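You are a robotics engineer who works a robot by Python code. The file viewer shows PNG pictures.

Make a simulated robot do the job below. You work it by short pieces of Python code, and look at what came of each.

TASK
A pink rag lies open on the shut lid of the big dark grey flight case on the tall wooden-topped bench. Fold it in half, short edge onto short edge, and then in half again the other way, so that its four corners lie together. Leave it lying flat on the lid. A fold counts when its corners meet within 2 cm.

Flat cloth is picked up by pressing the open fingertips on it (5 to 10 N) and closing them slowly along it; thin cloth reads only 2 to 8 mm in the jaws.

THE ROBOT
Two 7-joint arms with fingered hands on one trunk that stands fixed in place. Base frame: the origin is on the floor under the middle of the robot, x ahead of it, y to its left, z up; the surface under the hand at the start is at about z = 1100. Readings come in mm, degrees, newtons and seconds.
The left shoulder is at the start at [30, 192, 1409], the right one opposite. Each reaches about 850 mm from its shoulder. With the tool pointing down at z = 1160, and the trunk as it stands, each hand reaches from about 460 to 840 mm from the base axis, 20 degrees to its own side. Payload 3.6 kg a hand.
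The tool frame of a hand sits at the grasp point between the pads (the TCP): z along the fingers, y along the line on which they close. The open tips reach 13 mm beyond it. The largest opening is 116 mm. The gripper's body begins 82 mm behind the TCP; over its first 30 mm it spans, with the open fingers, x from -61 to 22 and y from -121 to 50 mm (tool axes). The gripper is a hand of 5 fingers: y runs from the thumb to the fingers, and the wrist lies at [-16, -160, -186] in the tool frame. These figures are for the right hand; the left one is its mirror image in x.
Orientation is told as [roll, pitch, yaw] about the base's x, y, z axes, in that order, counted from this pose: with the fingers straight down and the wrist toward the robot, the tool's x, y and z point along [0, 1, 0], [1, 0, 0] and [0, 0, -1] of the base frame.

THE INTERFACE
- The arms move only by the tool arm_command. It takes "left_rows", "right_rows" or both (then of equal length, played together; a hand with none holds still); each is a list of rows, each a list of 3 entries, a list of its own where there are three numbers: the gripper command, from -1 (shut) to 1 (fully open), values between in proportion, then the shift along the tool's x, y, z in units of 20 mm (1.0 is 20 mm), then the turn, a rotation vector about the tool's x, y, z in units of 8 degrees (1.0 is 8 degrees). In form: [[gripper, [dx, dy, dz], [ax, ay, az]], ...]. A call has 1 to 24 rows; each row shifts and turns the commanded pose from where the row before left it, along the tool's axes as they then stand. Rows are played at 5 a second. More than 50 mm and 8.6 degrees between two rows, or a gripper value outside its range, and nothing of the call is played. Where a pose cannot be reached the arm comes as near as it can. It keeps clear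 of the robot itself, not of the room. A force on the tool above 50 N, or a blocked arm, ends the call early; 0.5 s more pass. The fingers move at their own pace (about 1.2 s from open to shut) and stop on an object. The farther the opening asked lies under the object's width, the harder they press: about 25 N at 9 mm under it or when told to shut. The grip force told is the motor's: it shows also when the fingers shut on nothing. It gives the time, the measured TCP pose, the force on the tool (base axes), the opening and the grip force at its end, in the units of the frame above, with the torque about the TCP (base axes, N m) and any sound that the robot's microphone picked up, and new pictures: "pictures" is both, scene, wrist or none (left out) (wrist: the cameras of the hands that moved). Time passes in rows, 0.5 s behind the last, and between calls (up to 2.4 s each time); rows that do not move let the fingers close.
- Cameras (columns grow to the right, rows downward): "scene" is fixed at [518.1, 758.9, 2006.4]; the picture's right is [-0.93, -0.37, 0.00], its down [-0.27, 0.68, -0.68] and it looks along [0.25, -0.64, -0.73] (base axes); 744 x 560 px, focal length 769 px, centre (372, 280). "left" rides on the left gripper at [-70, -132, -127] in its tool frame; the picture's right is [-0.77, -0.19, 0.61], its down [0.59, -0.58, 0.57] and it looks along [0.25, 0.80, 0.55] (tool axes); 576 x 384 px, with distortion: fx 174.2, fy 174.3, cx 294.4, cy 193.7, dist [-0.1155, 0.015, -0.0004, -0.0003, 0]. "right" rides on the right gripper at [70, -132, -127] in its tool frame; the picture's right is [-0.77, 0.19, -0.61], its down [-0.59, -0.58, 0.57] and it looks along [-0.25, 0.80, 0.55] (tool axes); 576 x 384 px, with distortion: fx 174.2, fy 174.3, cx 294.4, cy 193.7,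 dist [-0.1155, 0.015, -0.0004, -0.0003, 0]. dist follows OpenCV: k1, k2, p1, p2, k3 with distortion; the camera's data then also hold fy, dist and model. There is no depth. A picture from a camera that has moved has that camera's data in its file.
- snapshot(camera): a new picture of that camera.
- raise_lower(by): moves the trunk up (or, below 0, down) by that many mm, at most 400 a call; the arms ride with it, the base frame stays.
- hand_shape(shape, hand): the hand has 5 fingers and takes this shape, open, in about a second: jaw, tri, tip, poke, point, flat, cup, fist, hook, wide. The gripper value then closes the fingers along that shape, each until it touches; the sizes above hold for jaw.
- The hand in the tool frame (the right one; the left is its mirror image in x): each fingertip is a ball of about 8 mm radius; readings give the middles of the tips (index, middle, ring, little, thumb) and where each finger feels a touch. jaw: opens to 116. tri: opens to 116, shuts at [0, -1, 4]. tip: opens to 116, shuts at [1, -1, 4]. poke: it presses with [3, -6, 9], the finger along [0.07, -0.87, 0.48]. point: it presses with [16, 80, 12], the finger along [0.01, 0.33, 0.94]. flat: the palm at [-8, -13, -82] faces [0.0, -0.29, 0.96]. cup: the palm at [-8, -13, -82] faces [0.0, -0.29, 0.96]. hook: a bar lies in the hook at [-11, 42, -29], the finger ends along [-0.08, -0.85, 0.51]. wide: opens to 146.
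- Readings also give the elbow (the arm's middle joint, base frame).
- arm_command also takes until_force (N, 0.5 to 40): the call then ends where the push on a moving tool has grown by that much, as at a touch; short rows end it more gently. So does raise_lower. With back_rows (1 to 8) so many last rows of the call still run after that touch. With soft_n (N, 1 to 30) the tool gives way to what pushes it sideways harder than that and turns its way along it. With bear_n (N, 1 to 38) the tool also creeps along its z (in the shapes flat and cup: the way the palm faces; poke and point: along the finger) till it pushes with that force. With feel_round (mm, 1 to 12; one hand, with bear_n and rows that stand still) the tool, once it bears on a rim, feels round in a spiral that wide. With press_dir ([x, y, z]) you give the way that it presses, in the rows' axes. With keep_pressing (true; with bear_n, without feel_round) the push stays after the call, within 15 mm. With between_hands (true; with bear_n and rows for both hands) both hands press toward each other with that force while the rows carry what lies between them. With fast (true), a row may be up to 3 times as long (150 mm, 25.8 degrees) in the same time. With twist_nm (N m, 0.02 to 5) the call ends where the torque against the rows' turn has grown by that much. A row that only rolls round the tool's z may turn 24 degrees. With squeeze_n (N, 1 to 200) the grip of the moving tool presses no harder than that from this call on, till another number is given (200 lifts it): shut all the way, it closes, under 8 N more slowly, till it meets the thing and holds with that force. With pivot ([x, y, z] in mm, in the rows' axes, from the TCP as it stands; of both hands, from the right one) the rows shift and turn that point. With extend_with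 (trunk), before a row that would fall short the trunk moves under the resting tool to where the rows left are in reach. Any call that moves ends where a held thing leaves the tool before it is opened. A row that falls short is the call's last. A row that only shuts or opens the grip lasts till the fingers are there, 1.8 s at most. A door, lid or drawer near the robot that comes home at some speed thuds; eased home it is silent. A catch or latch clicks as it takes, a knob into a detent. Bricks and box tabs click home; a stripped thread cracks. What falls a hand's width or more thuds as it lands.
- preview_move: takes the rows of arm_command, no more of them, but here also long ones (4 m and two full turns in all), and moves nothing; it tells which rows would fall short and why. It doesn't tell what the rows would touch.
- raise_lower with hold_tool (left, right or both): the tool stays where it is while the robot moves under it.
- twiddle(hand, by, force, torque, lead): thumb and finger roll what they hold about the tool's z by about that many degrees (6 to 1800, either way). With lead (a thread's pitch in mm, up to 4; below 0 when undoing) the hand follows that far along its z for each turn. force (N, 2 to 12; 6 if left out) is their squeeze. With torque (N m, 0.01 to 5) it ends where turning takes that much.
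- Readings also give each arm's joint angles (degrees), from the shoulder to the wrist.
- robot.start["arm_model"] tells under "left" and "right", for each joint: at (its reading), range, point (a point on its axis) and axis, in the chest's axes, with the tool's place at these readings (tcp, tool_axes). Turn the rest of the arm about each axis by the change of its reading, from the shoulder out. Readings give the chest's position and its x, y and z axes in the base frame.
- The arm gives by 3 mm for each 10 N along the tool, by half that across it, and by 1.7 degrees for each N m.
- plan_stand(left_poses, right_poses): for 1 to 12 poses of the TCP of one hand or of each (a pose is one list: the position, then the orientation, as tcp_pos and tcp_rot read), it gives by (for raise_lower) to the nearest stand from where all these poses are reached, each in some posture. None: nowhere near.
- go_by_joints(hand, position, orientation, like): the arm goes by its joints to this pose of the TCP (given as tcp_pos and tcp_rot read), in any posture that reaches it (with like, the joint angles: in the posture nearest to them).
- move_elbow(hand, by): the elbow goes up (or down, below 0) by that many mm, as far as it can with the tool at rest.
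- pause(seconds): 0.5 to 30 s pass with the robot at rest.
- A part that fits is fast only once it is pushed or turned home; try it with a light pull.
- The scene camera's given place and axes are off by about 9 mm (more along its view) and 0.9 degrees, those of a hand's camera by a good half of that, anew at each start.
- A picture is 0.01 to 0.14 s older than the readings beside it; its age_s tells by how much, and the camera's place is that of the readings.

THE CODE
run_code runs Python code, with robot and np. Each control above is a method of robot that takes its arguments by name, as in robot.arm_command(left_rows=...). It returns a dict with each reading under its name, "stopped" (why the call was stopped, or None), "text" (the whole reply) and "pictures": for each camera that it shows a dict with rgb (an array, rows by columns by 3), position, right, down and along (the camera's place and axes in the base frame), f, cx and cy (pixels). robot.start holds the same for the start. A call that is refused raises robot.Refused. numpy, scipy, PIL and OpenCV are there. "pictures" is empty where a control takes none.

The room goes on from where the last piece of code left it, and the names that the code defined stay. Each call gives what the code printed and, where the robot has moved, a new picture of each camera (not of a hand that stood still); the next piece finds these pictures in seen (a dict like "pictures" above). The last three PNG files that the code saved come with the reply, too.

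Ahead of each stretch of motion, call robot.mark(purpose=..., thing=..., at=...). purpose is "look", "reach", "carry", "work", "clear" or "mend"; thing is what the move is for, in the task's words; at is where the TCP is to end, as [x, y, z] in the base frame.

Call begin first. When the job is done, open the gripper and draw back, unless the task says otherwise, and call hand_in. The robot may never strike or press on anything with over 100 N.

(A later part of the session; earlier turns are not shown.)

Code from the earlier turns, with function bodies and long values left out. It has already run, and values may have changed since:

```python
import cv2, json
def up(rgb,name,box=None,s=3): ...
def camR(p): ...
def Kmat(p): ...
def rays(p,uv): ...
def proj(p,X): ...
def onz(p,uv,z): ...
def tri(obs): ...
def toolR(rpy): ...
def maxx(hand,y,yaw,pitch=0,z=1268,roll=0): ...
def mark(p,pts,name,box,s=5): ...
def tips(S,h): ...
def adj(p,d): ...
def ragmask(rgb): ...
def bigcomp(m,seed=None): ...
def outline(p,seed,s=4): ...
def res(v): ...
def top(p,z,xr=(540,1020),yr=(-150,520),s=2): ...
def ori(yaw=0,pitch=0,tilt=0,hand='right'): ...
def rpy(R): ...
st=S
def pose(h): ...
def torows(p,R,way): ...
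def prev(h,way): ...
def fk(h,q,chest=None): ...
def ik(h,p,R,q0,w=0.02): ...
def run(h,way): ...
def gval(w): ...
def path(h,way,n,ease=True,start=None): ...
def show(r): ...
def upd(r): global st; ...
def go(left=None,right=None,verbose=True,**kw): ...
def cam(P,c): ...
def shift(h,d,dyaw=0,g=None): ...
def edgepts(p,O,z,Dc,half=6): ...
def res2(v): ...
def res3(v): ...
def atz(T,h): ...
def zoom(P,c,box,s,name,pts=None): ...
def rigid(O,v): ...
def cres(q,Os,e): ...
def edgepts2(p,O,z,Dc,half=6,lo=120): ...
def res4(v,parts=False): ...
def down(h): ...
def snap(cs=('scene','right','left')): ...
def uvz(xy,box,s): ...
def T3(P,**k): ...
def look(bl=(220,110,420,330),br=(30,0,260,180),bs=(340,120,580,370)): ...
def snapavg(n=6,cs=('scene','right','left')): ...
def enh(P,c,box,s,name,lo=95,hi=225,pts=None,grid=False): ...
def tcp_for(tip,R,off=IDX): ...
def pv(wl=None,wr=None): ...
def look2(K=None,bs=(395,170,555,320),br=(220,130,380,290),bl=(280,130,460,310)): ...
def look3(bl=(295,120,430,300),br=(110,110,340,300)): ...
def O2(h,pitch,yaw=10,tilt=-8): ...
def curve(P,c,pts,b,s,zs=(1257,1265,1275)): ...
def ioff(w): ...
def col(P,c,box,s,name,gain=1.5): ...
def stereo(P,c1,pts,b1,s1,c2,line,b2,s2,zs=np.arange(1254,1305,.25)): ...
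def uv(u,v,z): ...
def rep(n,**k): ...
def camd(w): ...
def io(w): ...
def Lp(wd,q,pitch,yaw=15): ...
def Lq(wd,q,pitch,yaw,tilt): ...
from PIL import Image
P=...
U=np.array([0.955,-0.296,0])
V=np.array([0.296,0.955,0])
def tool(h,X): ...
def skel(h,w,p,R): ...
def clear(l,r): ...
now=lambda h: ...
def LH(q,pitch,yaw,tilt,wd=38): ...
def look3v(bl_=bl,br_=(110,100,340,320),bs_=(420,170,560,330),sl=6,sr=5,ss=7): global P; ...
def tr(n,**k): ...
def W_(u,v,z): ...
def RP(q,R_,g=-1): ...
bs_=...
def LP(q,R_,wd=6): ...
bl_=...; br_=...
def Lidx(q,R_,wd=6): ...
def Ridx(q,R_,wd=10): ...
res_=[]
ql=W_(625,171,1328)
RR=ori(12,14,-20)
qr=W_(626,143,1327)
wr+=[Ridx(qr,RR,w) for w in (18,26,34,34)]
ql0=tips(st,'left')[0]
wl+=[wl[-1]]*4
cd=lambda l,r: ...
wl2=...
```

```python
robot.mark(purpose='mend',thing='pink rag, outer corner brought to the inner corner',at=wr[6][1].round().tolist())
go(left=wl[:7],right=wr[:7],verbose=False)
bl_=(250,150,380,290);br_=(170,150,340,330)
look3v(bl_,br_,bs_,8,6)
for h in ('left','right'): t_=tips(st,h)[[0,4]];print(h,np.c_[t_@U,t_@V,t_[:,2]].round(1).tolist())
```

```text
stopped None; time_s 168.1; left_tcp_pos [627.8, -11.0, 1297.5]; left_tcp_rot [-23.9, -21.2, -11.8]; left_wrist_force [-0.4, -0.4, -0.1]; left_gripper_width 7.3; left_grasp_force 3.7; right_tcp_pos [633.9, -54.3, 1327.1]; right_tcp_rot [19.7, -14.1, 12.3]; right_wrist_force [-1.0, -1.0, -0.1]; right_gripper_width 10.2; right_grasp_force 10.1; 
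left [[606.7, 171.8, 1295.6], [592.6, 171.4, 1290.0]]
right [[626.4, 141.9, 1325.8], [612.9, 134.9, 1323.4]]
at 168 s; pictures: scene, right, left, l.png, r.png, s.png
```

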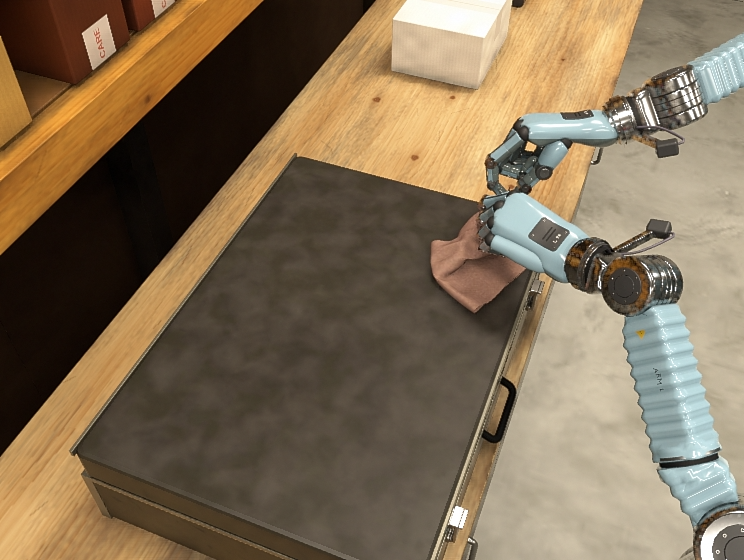

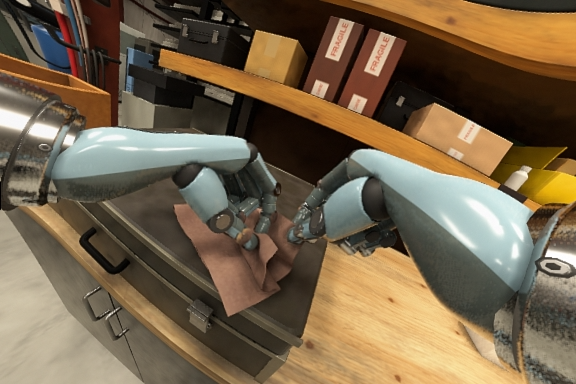

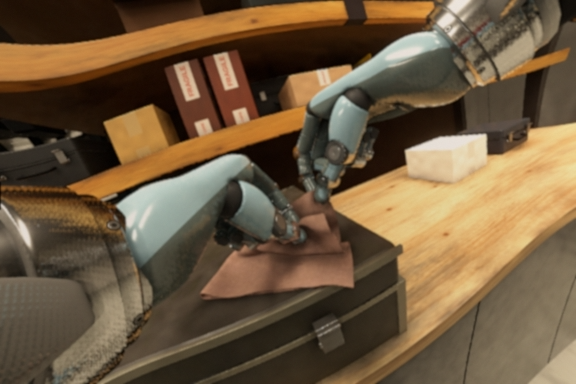

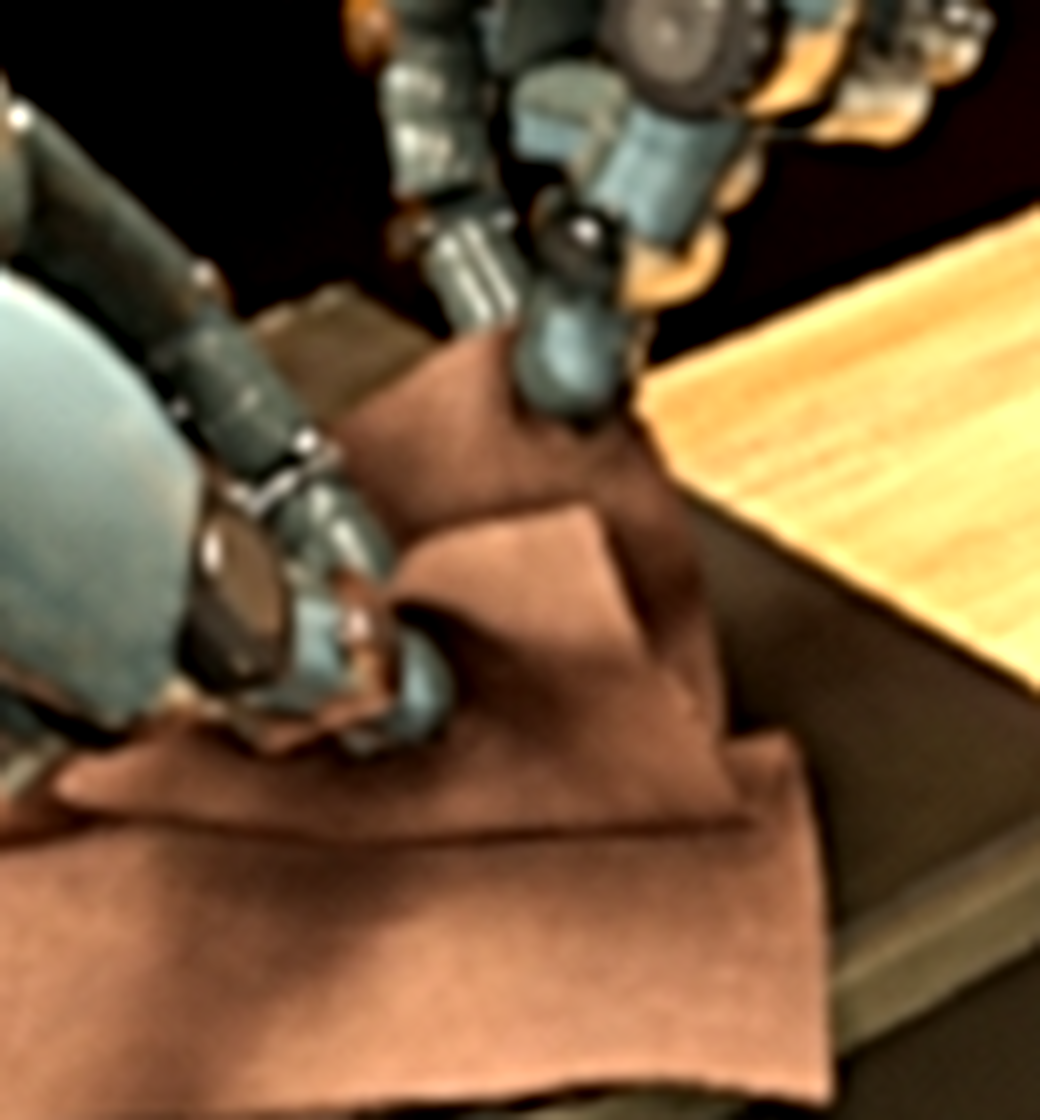

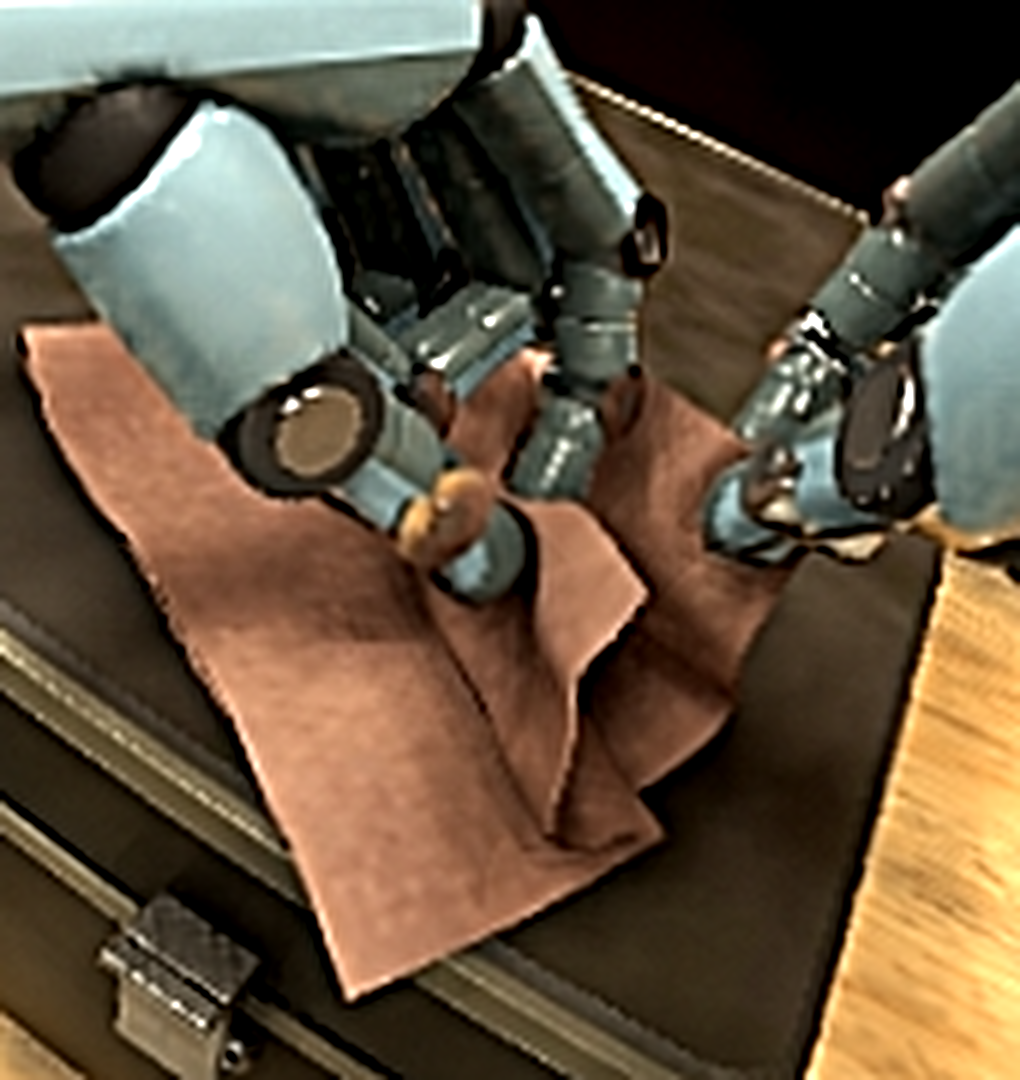

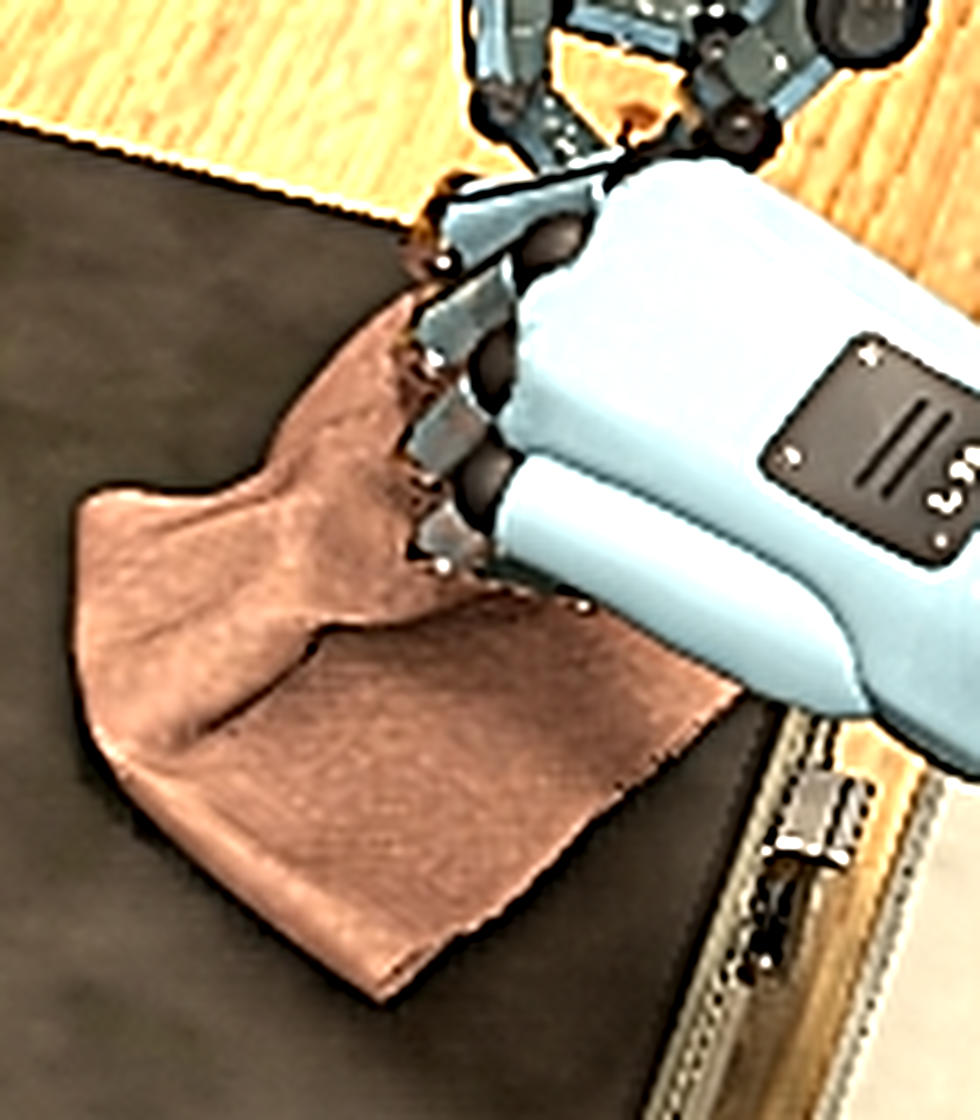

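```python
tr('inner far corner',left=((590,507),bl_,8),right=((648,597),br_,6))
tr('near',left=((832,1100),bl_,8),right=((350,1000),br_,6))
tr('fold',left=((790,735),bl_,8),right=((662,835),br_,6))
tr('left near',scene=((385,1003),bs_,7),right=((25,330),br_,6))
qr=W_(626,144,1324)
wr=[Ridx(qr,RR,w) for w in (18,26,34,34)]
if pv(wr=wr):
    robot.mark(purpose='mend',thing='pink rag, both corners into one pinch',at=wr[-1][1].round().tolist())
    go(right=wr,verbose=False)
    look3v(bl_,br_,bs_,8,6)
    for h in ('left','right'): t_=tips(st,h)[[0,4]];print(h,np.c_[t_@U,t_@V,t_[:,2]].round(1).tolist())
```

```text
inner far corner [ 608.6  -46.  1308.6] 1.1 u,v 594.8 136.2
near [ 555.5  -36.4 1254.8] 0.8 u,v 541.2 129.7
fold [ 606.3  -66.3 1262.3] 1.5 u,v 598.6 116.1
left near [ 625.7  117.7 1261.5] 1.8 u,v 562.7 297.6
['every row is in reach']
stopped None; time_s 169.8; left_tcp_pos [628.0, -10.5, 1297.8]; left_tcp_rot [-23.9, -21.2, -11.9]; left_wrist_force [0.0, -0.3, -0.2]; left_gripper_width 6.8; left_grasp_force 3.1; right_tcp_pos [615.8, -55.1, 1320.9]; right_tcp_rot [20.1, -13.8, 11.7]; right_wrist_force [0.4, 0.2, 0.2]; right_gripper_width 37.9; right_grasp_force 0.1; 
left [[606.7, 172.3, 1295.9], [592.7, 172.0, 1290.3]]
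right [[625.5, 143.5, 1323.8], [581.2, 120.0, 1310.3]]
at 170 s; pictures: scene, right, l.png, r.png, s.png
```

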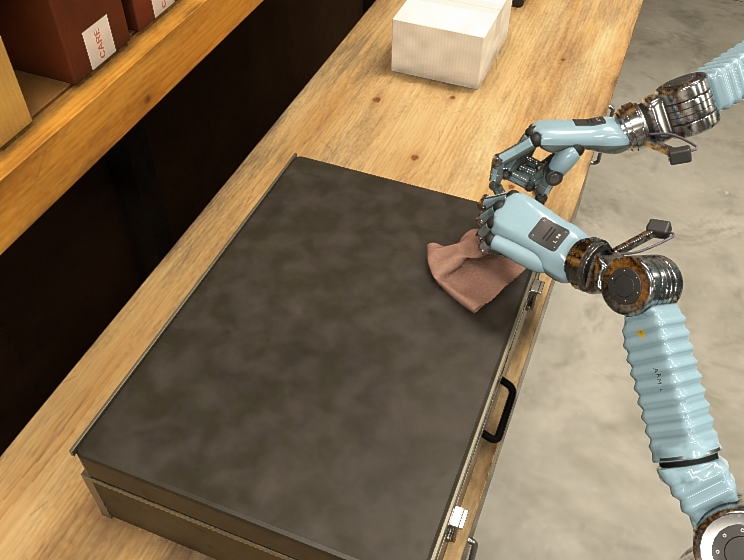

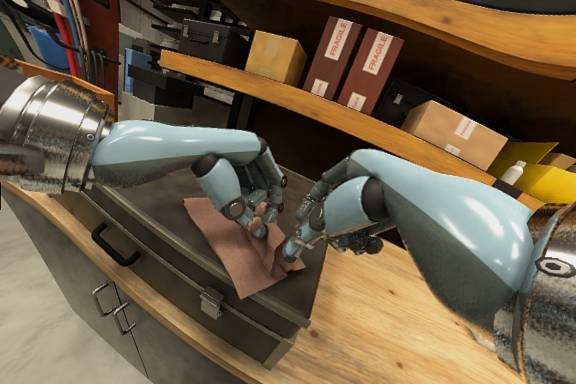

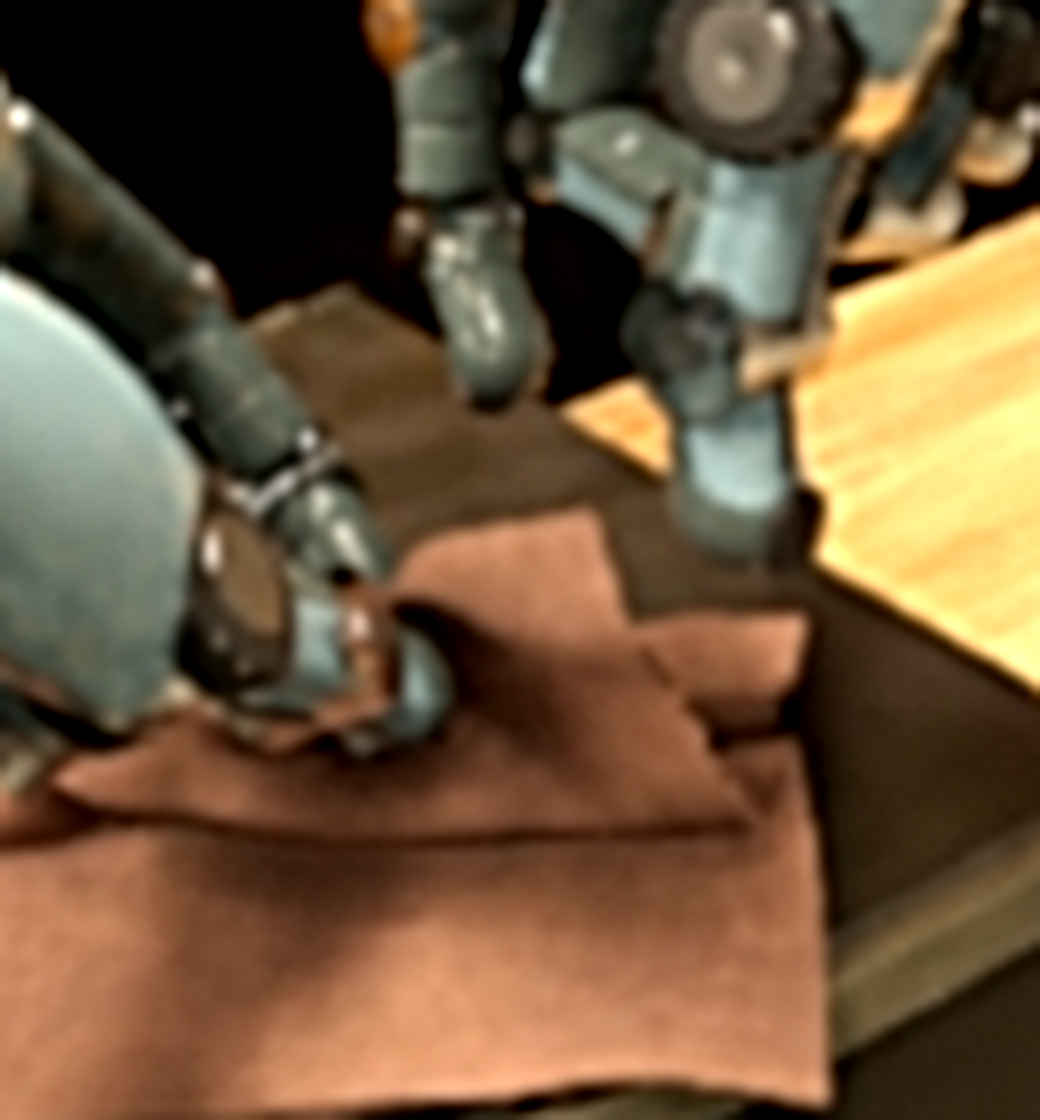

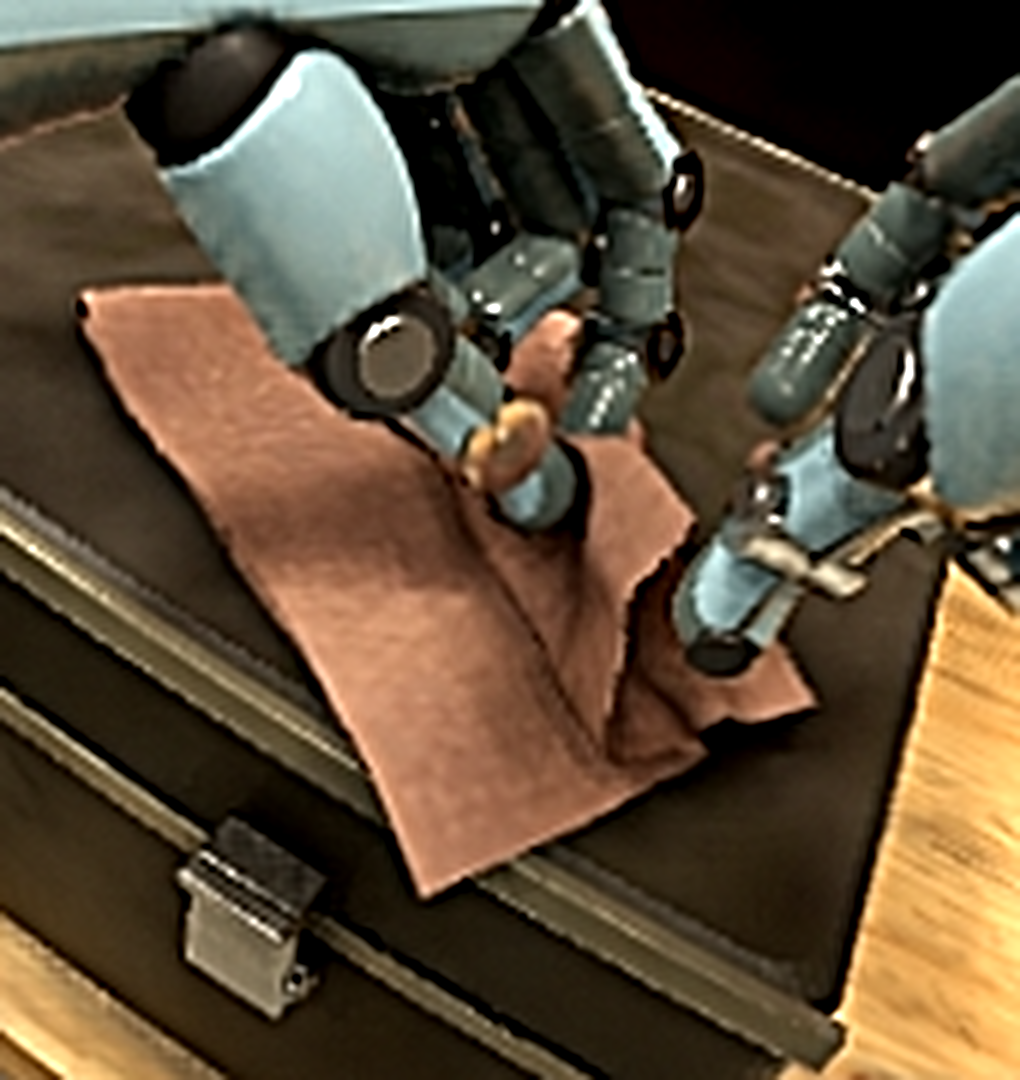

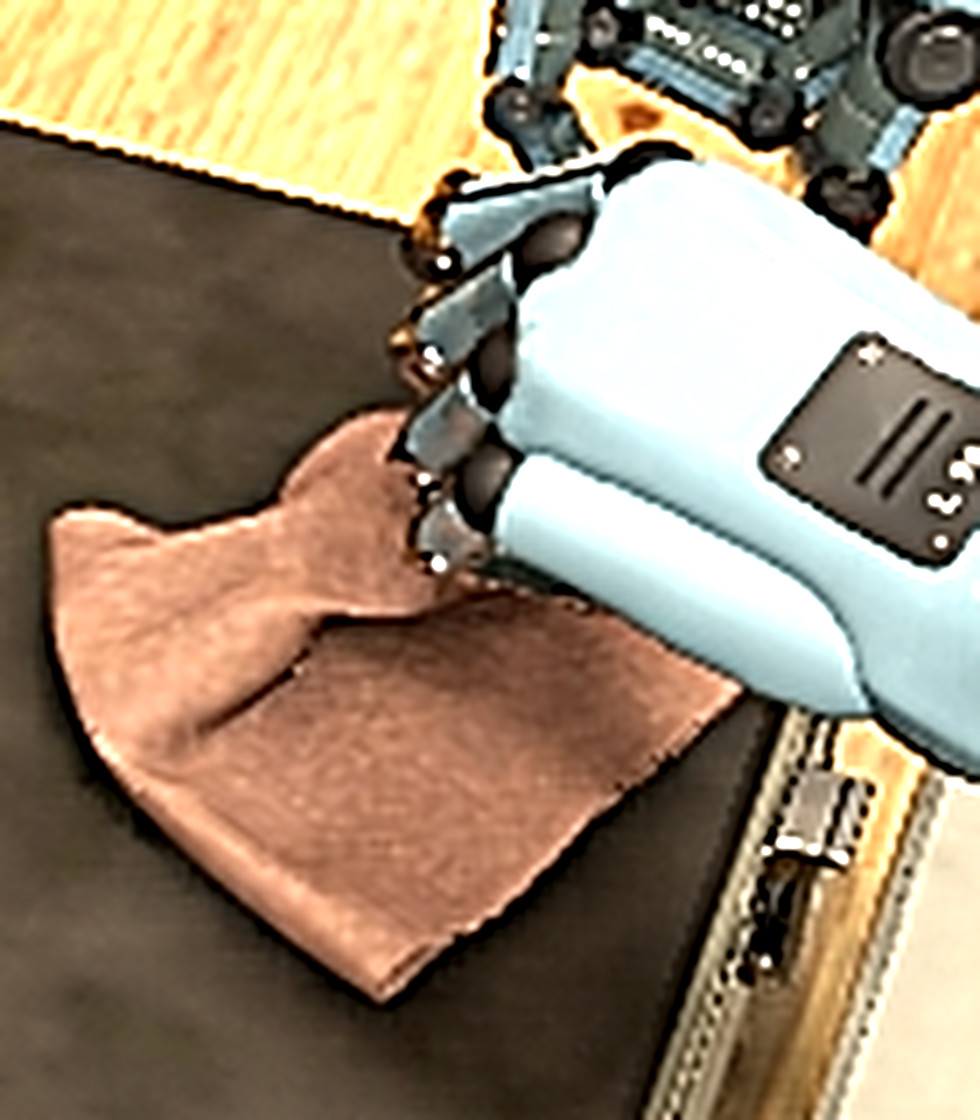

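```python
tr('outer far corner',left=((810,615),bl_,8),right=((820,708),br_,6))
tr('outer crease',left=((790,695),bl_,8),right=((728,720),br_,6))
tr('inner fold',left=((795,738),bl_,8),right=((708,750),br_,6))
tr('inner far',left=((592,507),bl_,8),right=((697,522),br_,6))
tr('near',left=((832,1100),bl_,8),right=((425,897),br_,6))
col(P,'left',(310,200,370,260),16,'/tmp/l.png');col(P,'right',(260,225,325,290),15,'/tmp/r.png')
curve(P,'scene',[(60,515),(110,510),(170,535),(280,510),(330,430),(400,408)],bs_,7,zs=(1262,1275,1290))
```

```text
outer far corner [ 623.5  -81.7 1269.1] 0.2 u,v 619.6 106.6
outer crease [ 606.2  -66.1 1270.7] 0.4 u,v 598.5 116.3
inner fold [ 604.4  -65.  1264.1] 0.3 u,v 596.4 116.8
inner far [ 606.1  -45.  1310.1] 0.5 u,v 592.1 136.4
near [ 554.5  -35.4 1257. ] 0.1 u,v 540.0 130.3
scene (60, 515) [array([ 721.9,   18.9, 1262. ]), array([ 718.4,   31.9, 1275. ]), array([ 714.2,   46.8, 1290. ])]
scene (110, 510) [array([ 713. ,   13.7, 1262. ]), array([ 709.5,   26.7, 1275. ]), array([ 705.6,   41.8, 1290. ])]
scene (170, 535) [array([ 699.4,   16. , 1262. ]), array([ 696.2,   29. , 1275. ]), array([ 692.5,   44. , 1290. ])]
scene (280, 510) [array([ 680.9,    0.6, 1262. ]), array([ 678. ,   13.9, 1275. ]), array([ 674.6,   29.2, 1290. ])]
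scene (330, 430) [array([ 678.3,  -26. , 1262. ]), array([ 675.5,  -12.3, 1275. ]), array([ 672.2,    3.6, 1290. ])]
scene (400, 408) [array([ 666.8,  -37.9, 1262. ]), array([ 664.2,  -24. , 1275. ]), array([ 661.1,   -7.9, 1290. ])]
at 170 s; pictures: l.png, r.png
```

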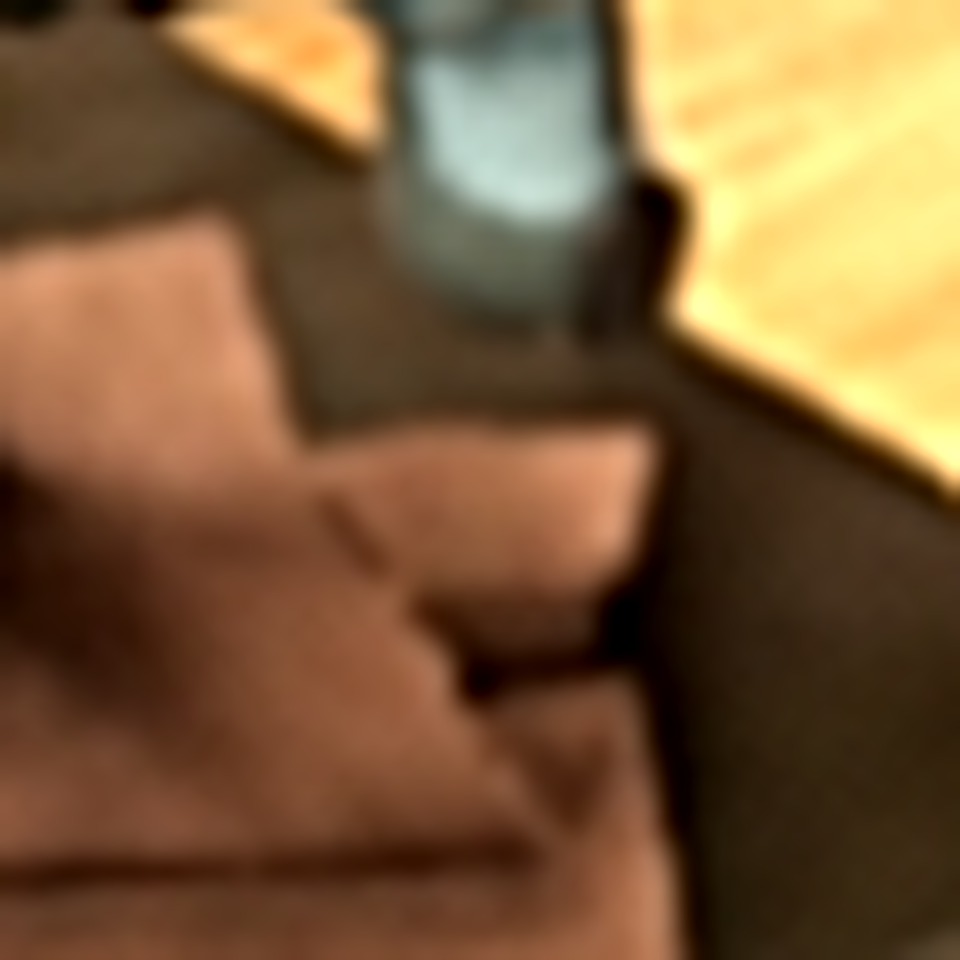

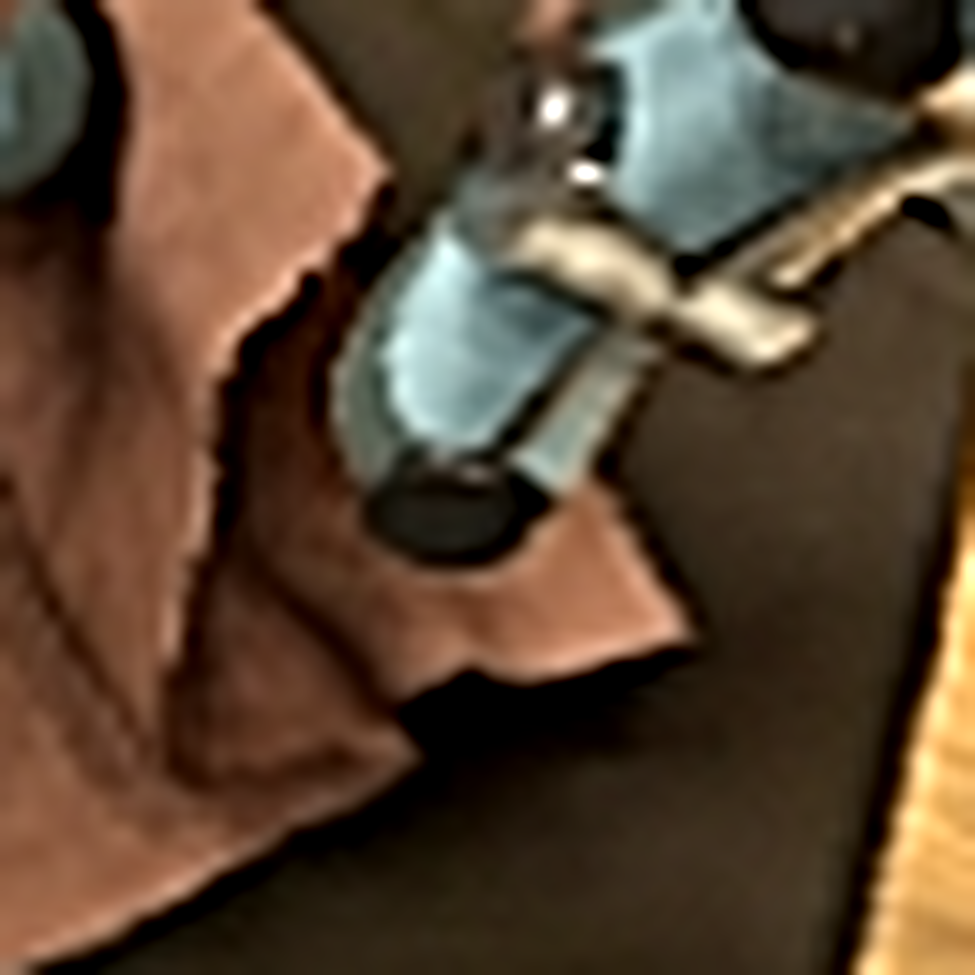

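```python
def Rix(q,R_,wd): # right index ball at q, commanded opening wd (reads about 4 more)
    return (gval(wd),np.array(q,float)-R_@np.array([0.5,8.5+wd/2,3.6]),R_)
print(st['right_fingertips'])
RS=ori(12,-12,-20);RL2=O2('left',21,12,-17)
wr=path('right',[Rix(W_(638,128,1298),ori(12,2,-20),34),Rix(W_(639,122,1276),ori(12,-9,-20),34),Rix(W_(637,120,1265),RS,34)],10)
wl=path('left',[Lidx(W_(610,166,1295),O2('left',21,12,-22)),Lidx(W_(619,149,1288),RL2)],10)
print([clear(a,b) for a,b in zip(wl,wr)],[cd(a,b) for a,b in zip(wl,wr)])
fin=Rix(W_(614,120,1277),RS,0);print(clear(wl[-1],fin),cd(wl[-1],fin))
print('lowest',[ (skel('right',38,w[1],w[2])[:,2]-skel('right',38,w[1],w[2])[:,3]).min().round(1) for w in wr[-2:]])
pv(wl+[wl[-1]]*4,wr+[Rix(W_(628,120,1265),RS,30),Rix(W_(620,120,1268),RS,22),Rix(W_(616,120,1273),RS,12),fin])
```

```text
[[0.7, 25.1, 3.6], [-9.9, -18.7, -41.0], [-25.0, -26.9, -51.2], [-36.2, -28.8, -61.2], [1.1, -26.8, 5.0]]
[(18, 1, 0), (19, 1, 0), (20, 1, 0), (21, 1, 0), (21, 1, 0), (20, 1, 0), (20, 1, 0), (20, 1, 1), (21, 1, 1), (22, 1, 1)] [92, 94, 96, 98, 100, 102, 105, 107, 107, 106]
(6, 1, 1) 104
lowest [np.float64(1262.3), np.float64(1255.7)]
['every row is in reach']
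at 170 s; pictures: scene
```

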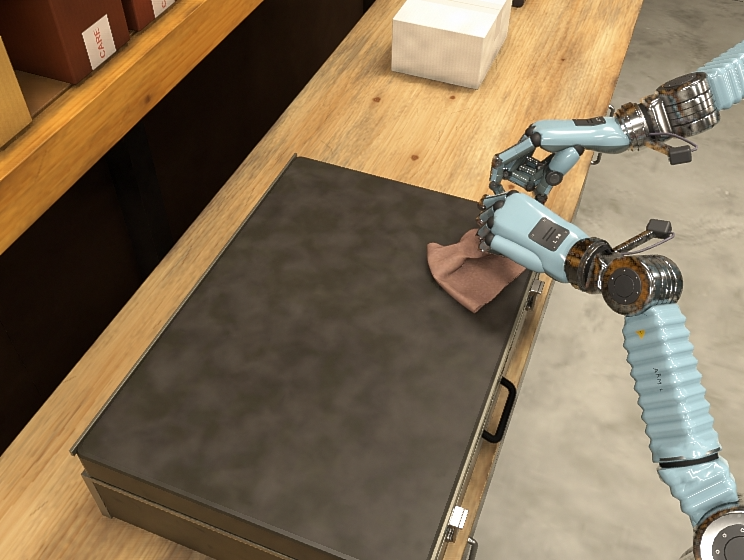

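```python
wr=path('right',[Rix(W_(638,128,1298),ori(12,2,-20),34),Rix(W_(640,122,1277),ori(12,-9,-20),34),Rix(W_(638,120,1266),RS,34)],10)
def uvt():
    for h in ('left','right'): t_=tips(st,h)[[0,4]];print(h,np.c_[t_@U,t_@V,t_[:,2]].round(1).tolist())
if pv(wl,wr):
    robot.mark(purpose='mend',thing='pink rag, both far corners',at=wr[-1][1].round().tolist())
    go(left=wl,right=wr,verbose=False)
    bl_=(260,170,380,280);br_=(200,160,340,290)
    look3v(bl_,br_,bs_,9,8);uvt()
```

```text
['every row is in reach']
stopped None; time_s 172.5; left_tcp_pos [627.8, -36.2, 1289.8]; left_tcp_rot [-17.3, -21.1, -11.7]; left_wrist_force [0.4, 0.7, 0.4]; left_gripper_width 6.8; left_grasp_force 2.9; right_tcp_pos [621.1, -80.6, 1274.8]; right_tcp_rot [19.9, 11.9, 12.0]; right_wrist_force [0.5, 0.2, 0.0]; right_gripper_width 35.6; right_grasp_force 0.0; 
left [[615.1, 148.4, 1288.6], [600.2, 147.7, 1282.0]]
right [[637.0, 120.2, 1266.5], [592.3, 96.9, 1276.5]]
at 173 s; pictures: scene, right, left, l.png, r.png, s.png
```

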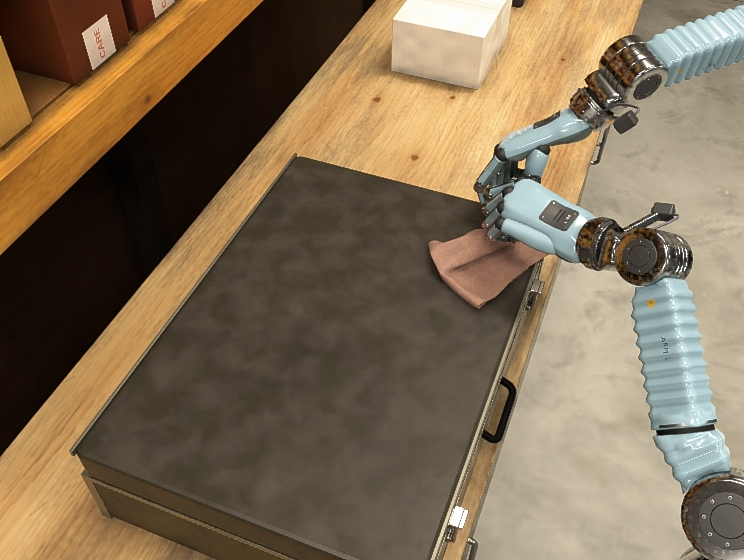

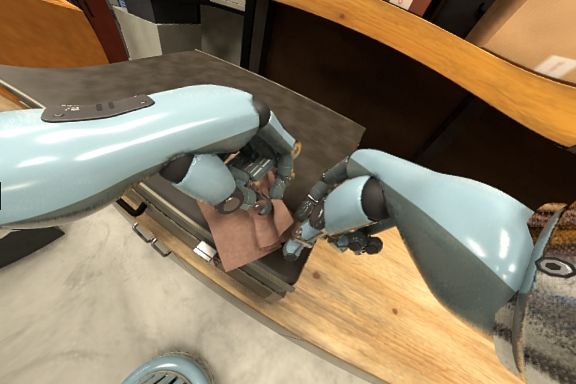

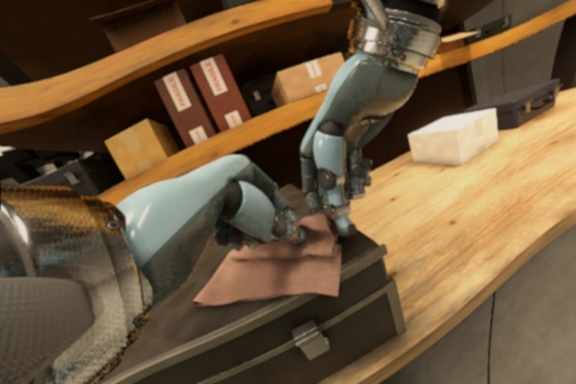

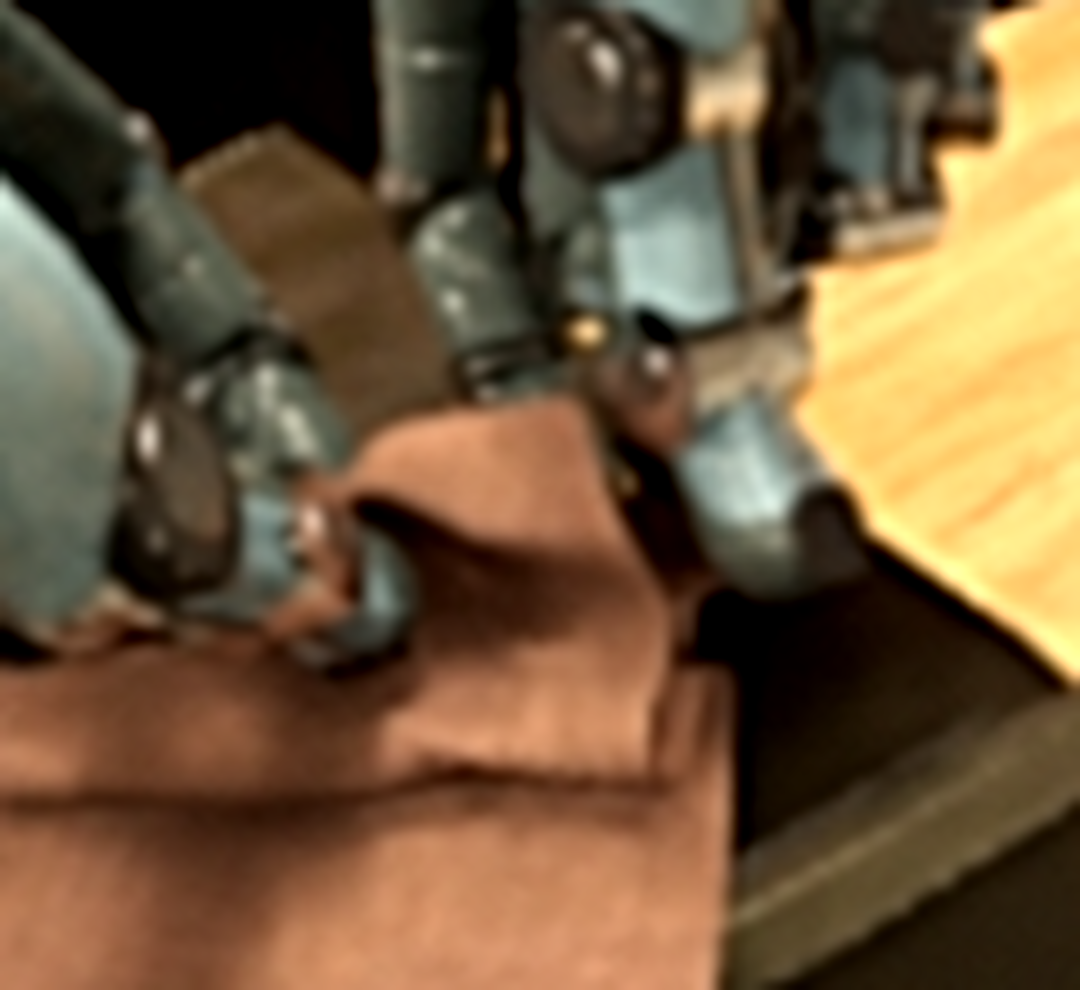

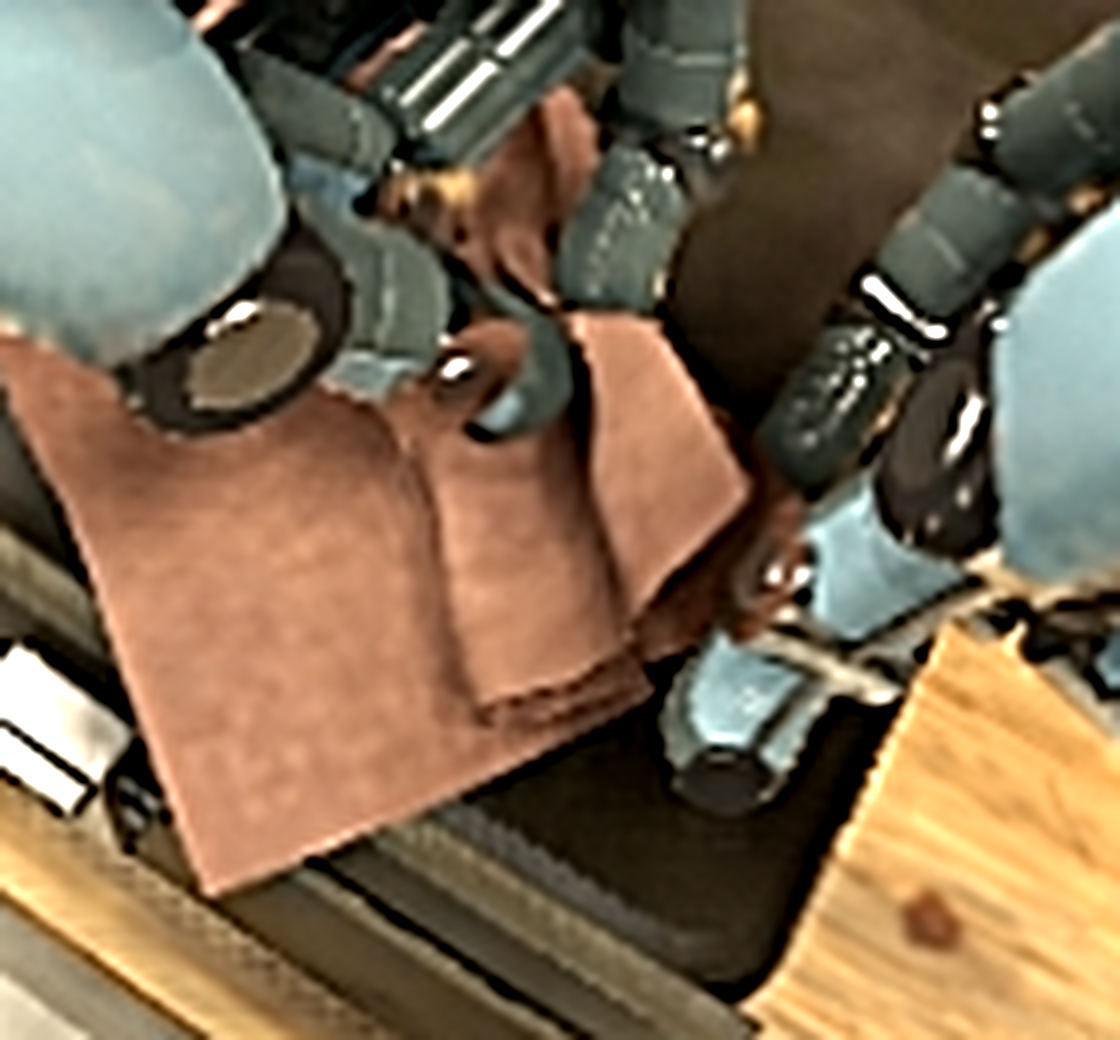

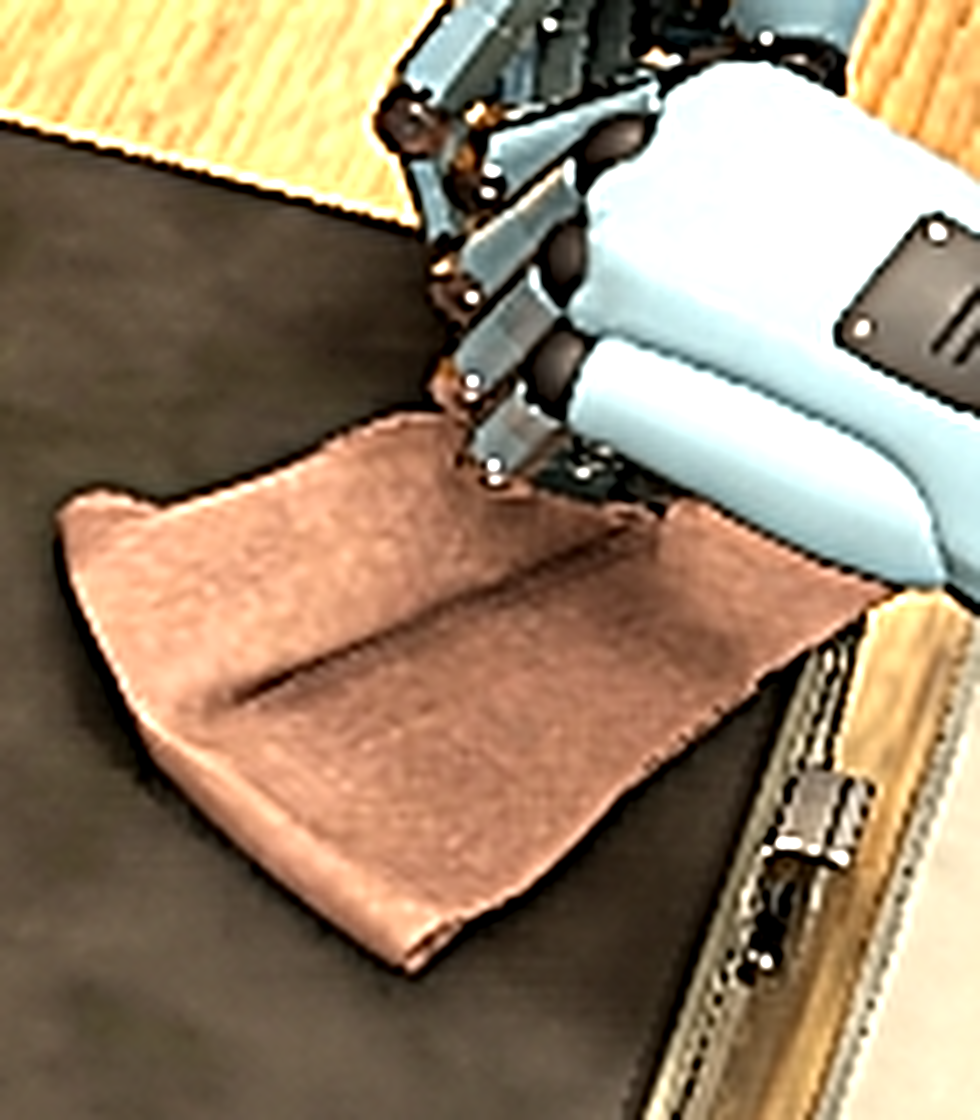

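```python
tr('inner far',left=((572,397),bl_,9),right=((750,490),br_,8))
tr('inner crease1',left=((668,610),bl_,9),right=((625,635),br_,8))
tr('front bend',left=((652,778),bl_,9),right=((480,712),br_,8))
tr('fold',left=((730,668),bl_,9),right=((652,692),br_,8))
tr('near',left=(((339.5-260)*9,(295.5-170)*9),bl_,9),right=((210,893),br_,8))
tr('left near',scene=((415,970),bs_,7),left=(((194.5-260)*9,(301.5-170)*9),bl_,9))
def gam(P,c,box,s,name,g=0.5):
    f=P[c]['f32'][box[1]:box[3],box[0]:box[2]];f=cv2.resize(f,None,fx=s,fy=s,interpolation=cv2.INTER_CUBIC)
    Image.fromarray(np.clip((np.clip(f,0,255)/170)**g*255,0,255).astype(np.uint8)).save(name)
P=snapavg(12)
gam(P,'right',(265,195,320,260),17,'/tmp/r.png',0.7);gam(P,'left',(310,205,360,255),19,'/tmp/l.png',0.7)
```

```text
inner far [ 610.4  -71.3 1297.1] 0.3 u,v 604.0 112.6
inner crease1 [ 596.6  -67.9 1274.7] 0.6 u,v 589.8 111.8
front bend [ 581.9  -56.7 1266.7] 0.4 u,v 572.5 118.1
fold [ 598.2  -73.5 1261.8] 0.1 u,v 593.0 106.9
near [ 548.9  -42.3 1256.2] 0.6 u,v 536.8 122.1
left near [ 622.7  107.6 1262.7] 2.8 u,v 562.8 287.1
at 173 s; pictures: r.png, l.png
```

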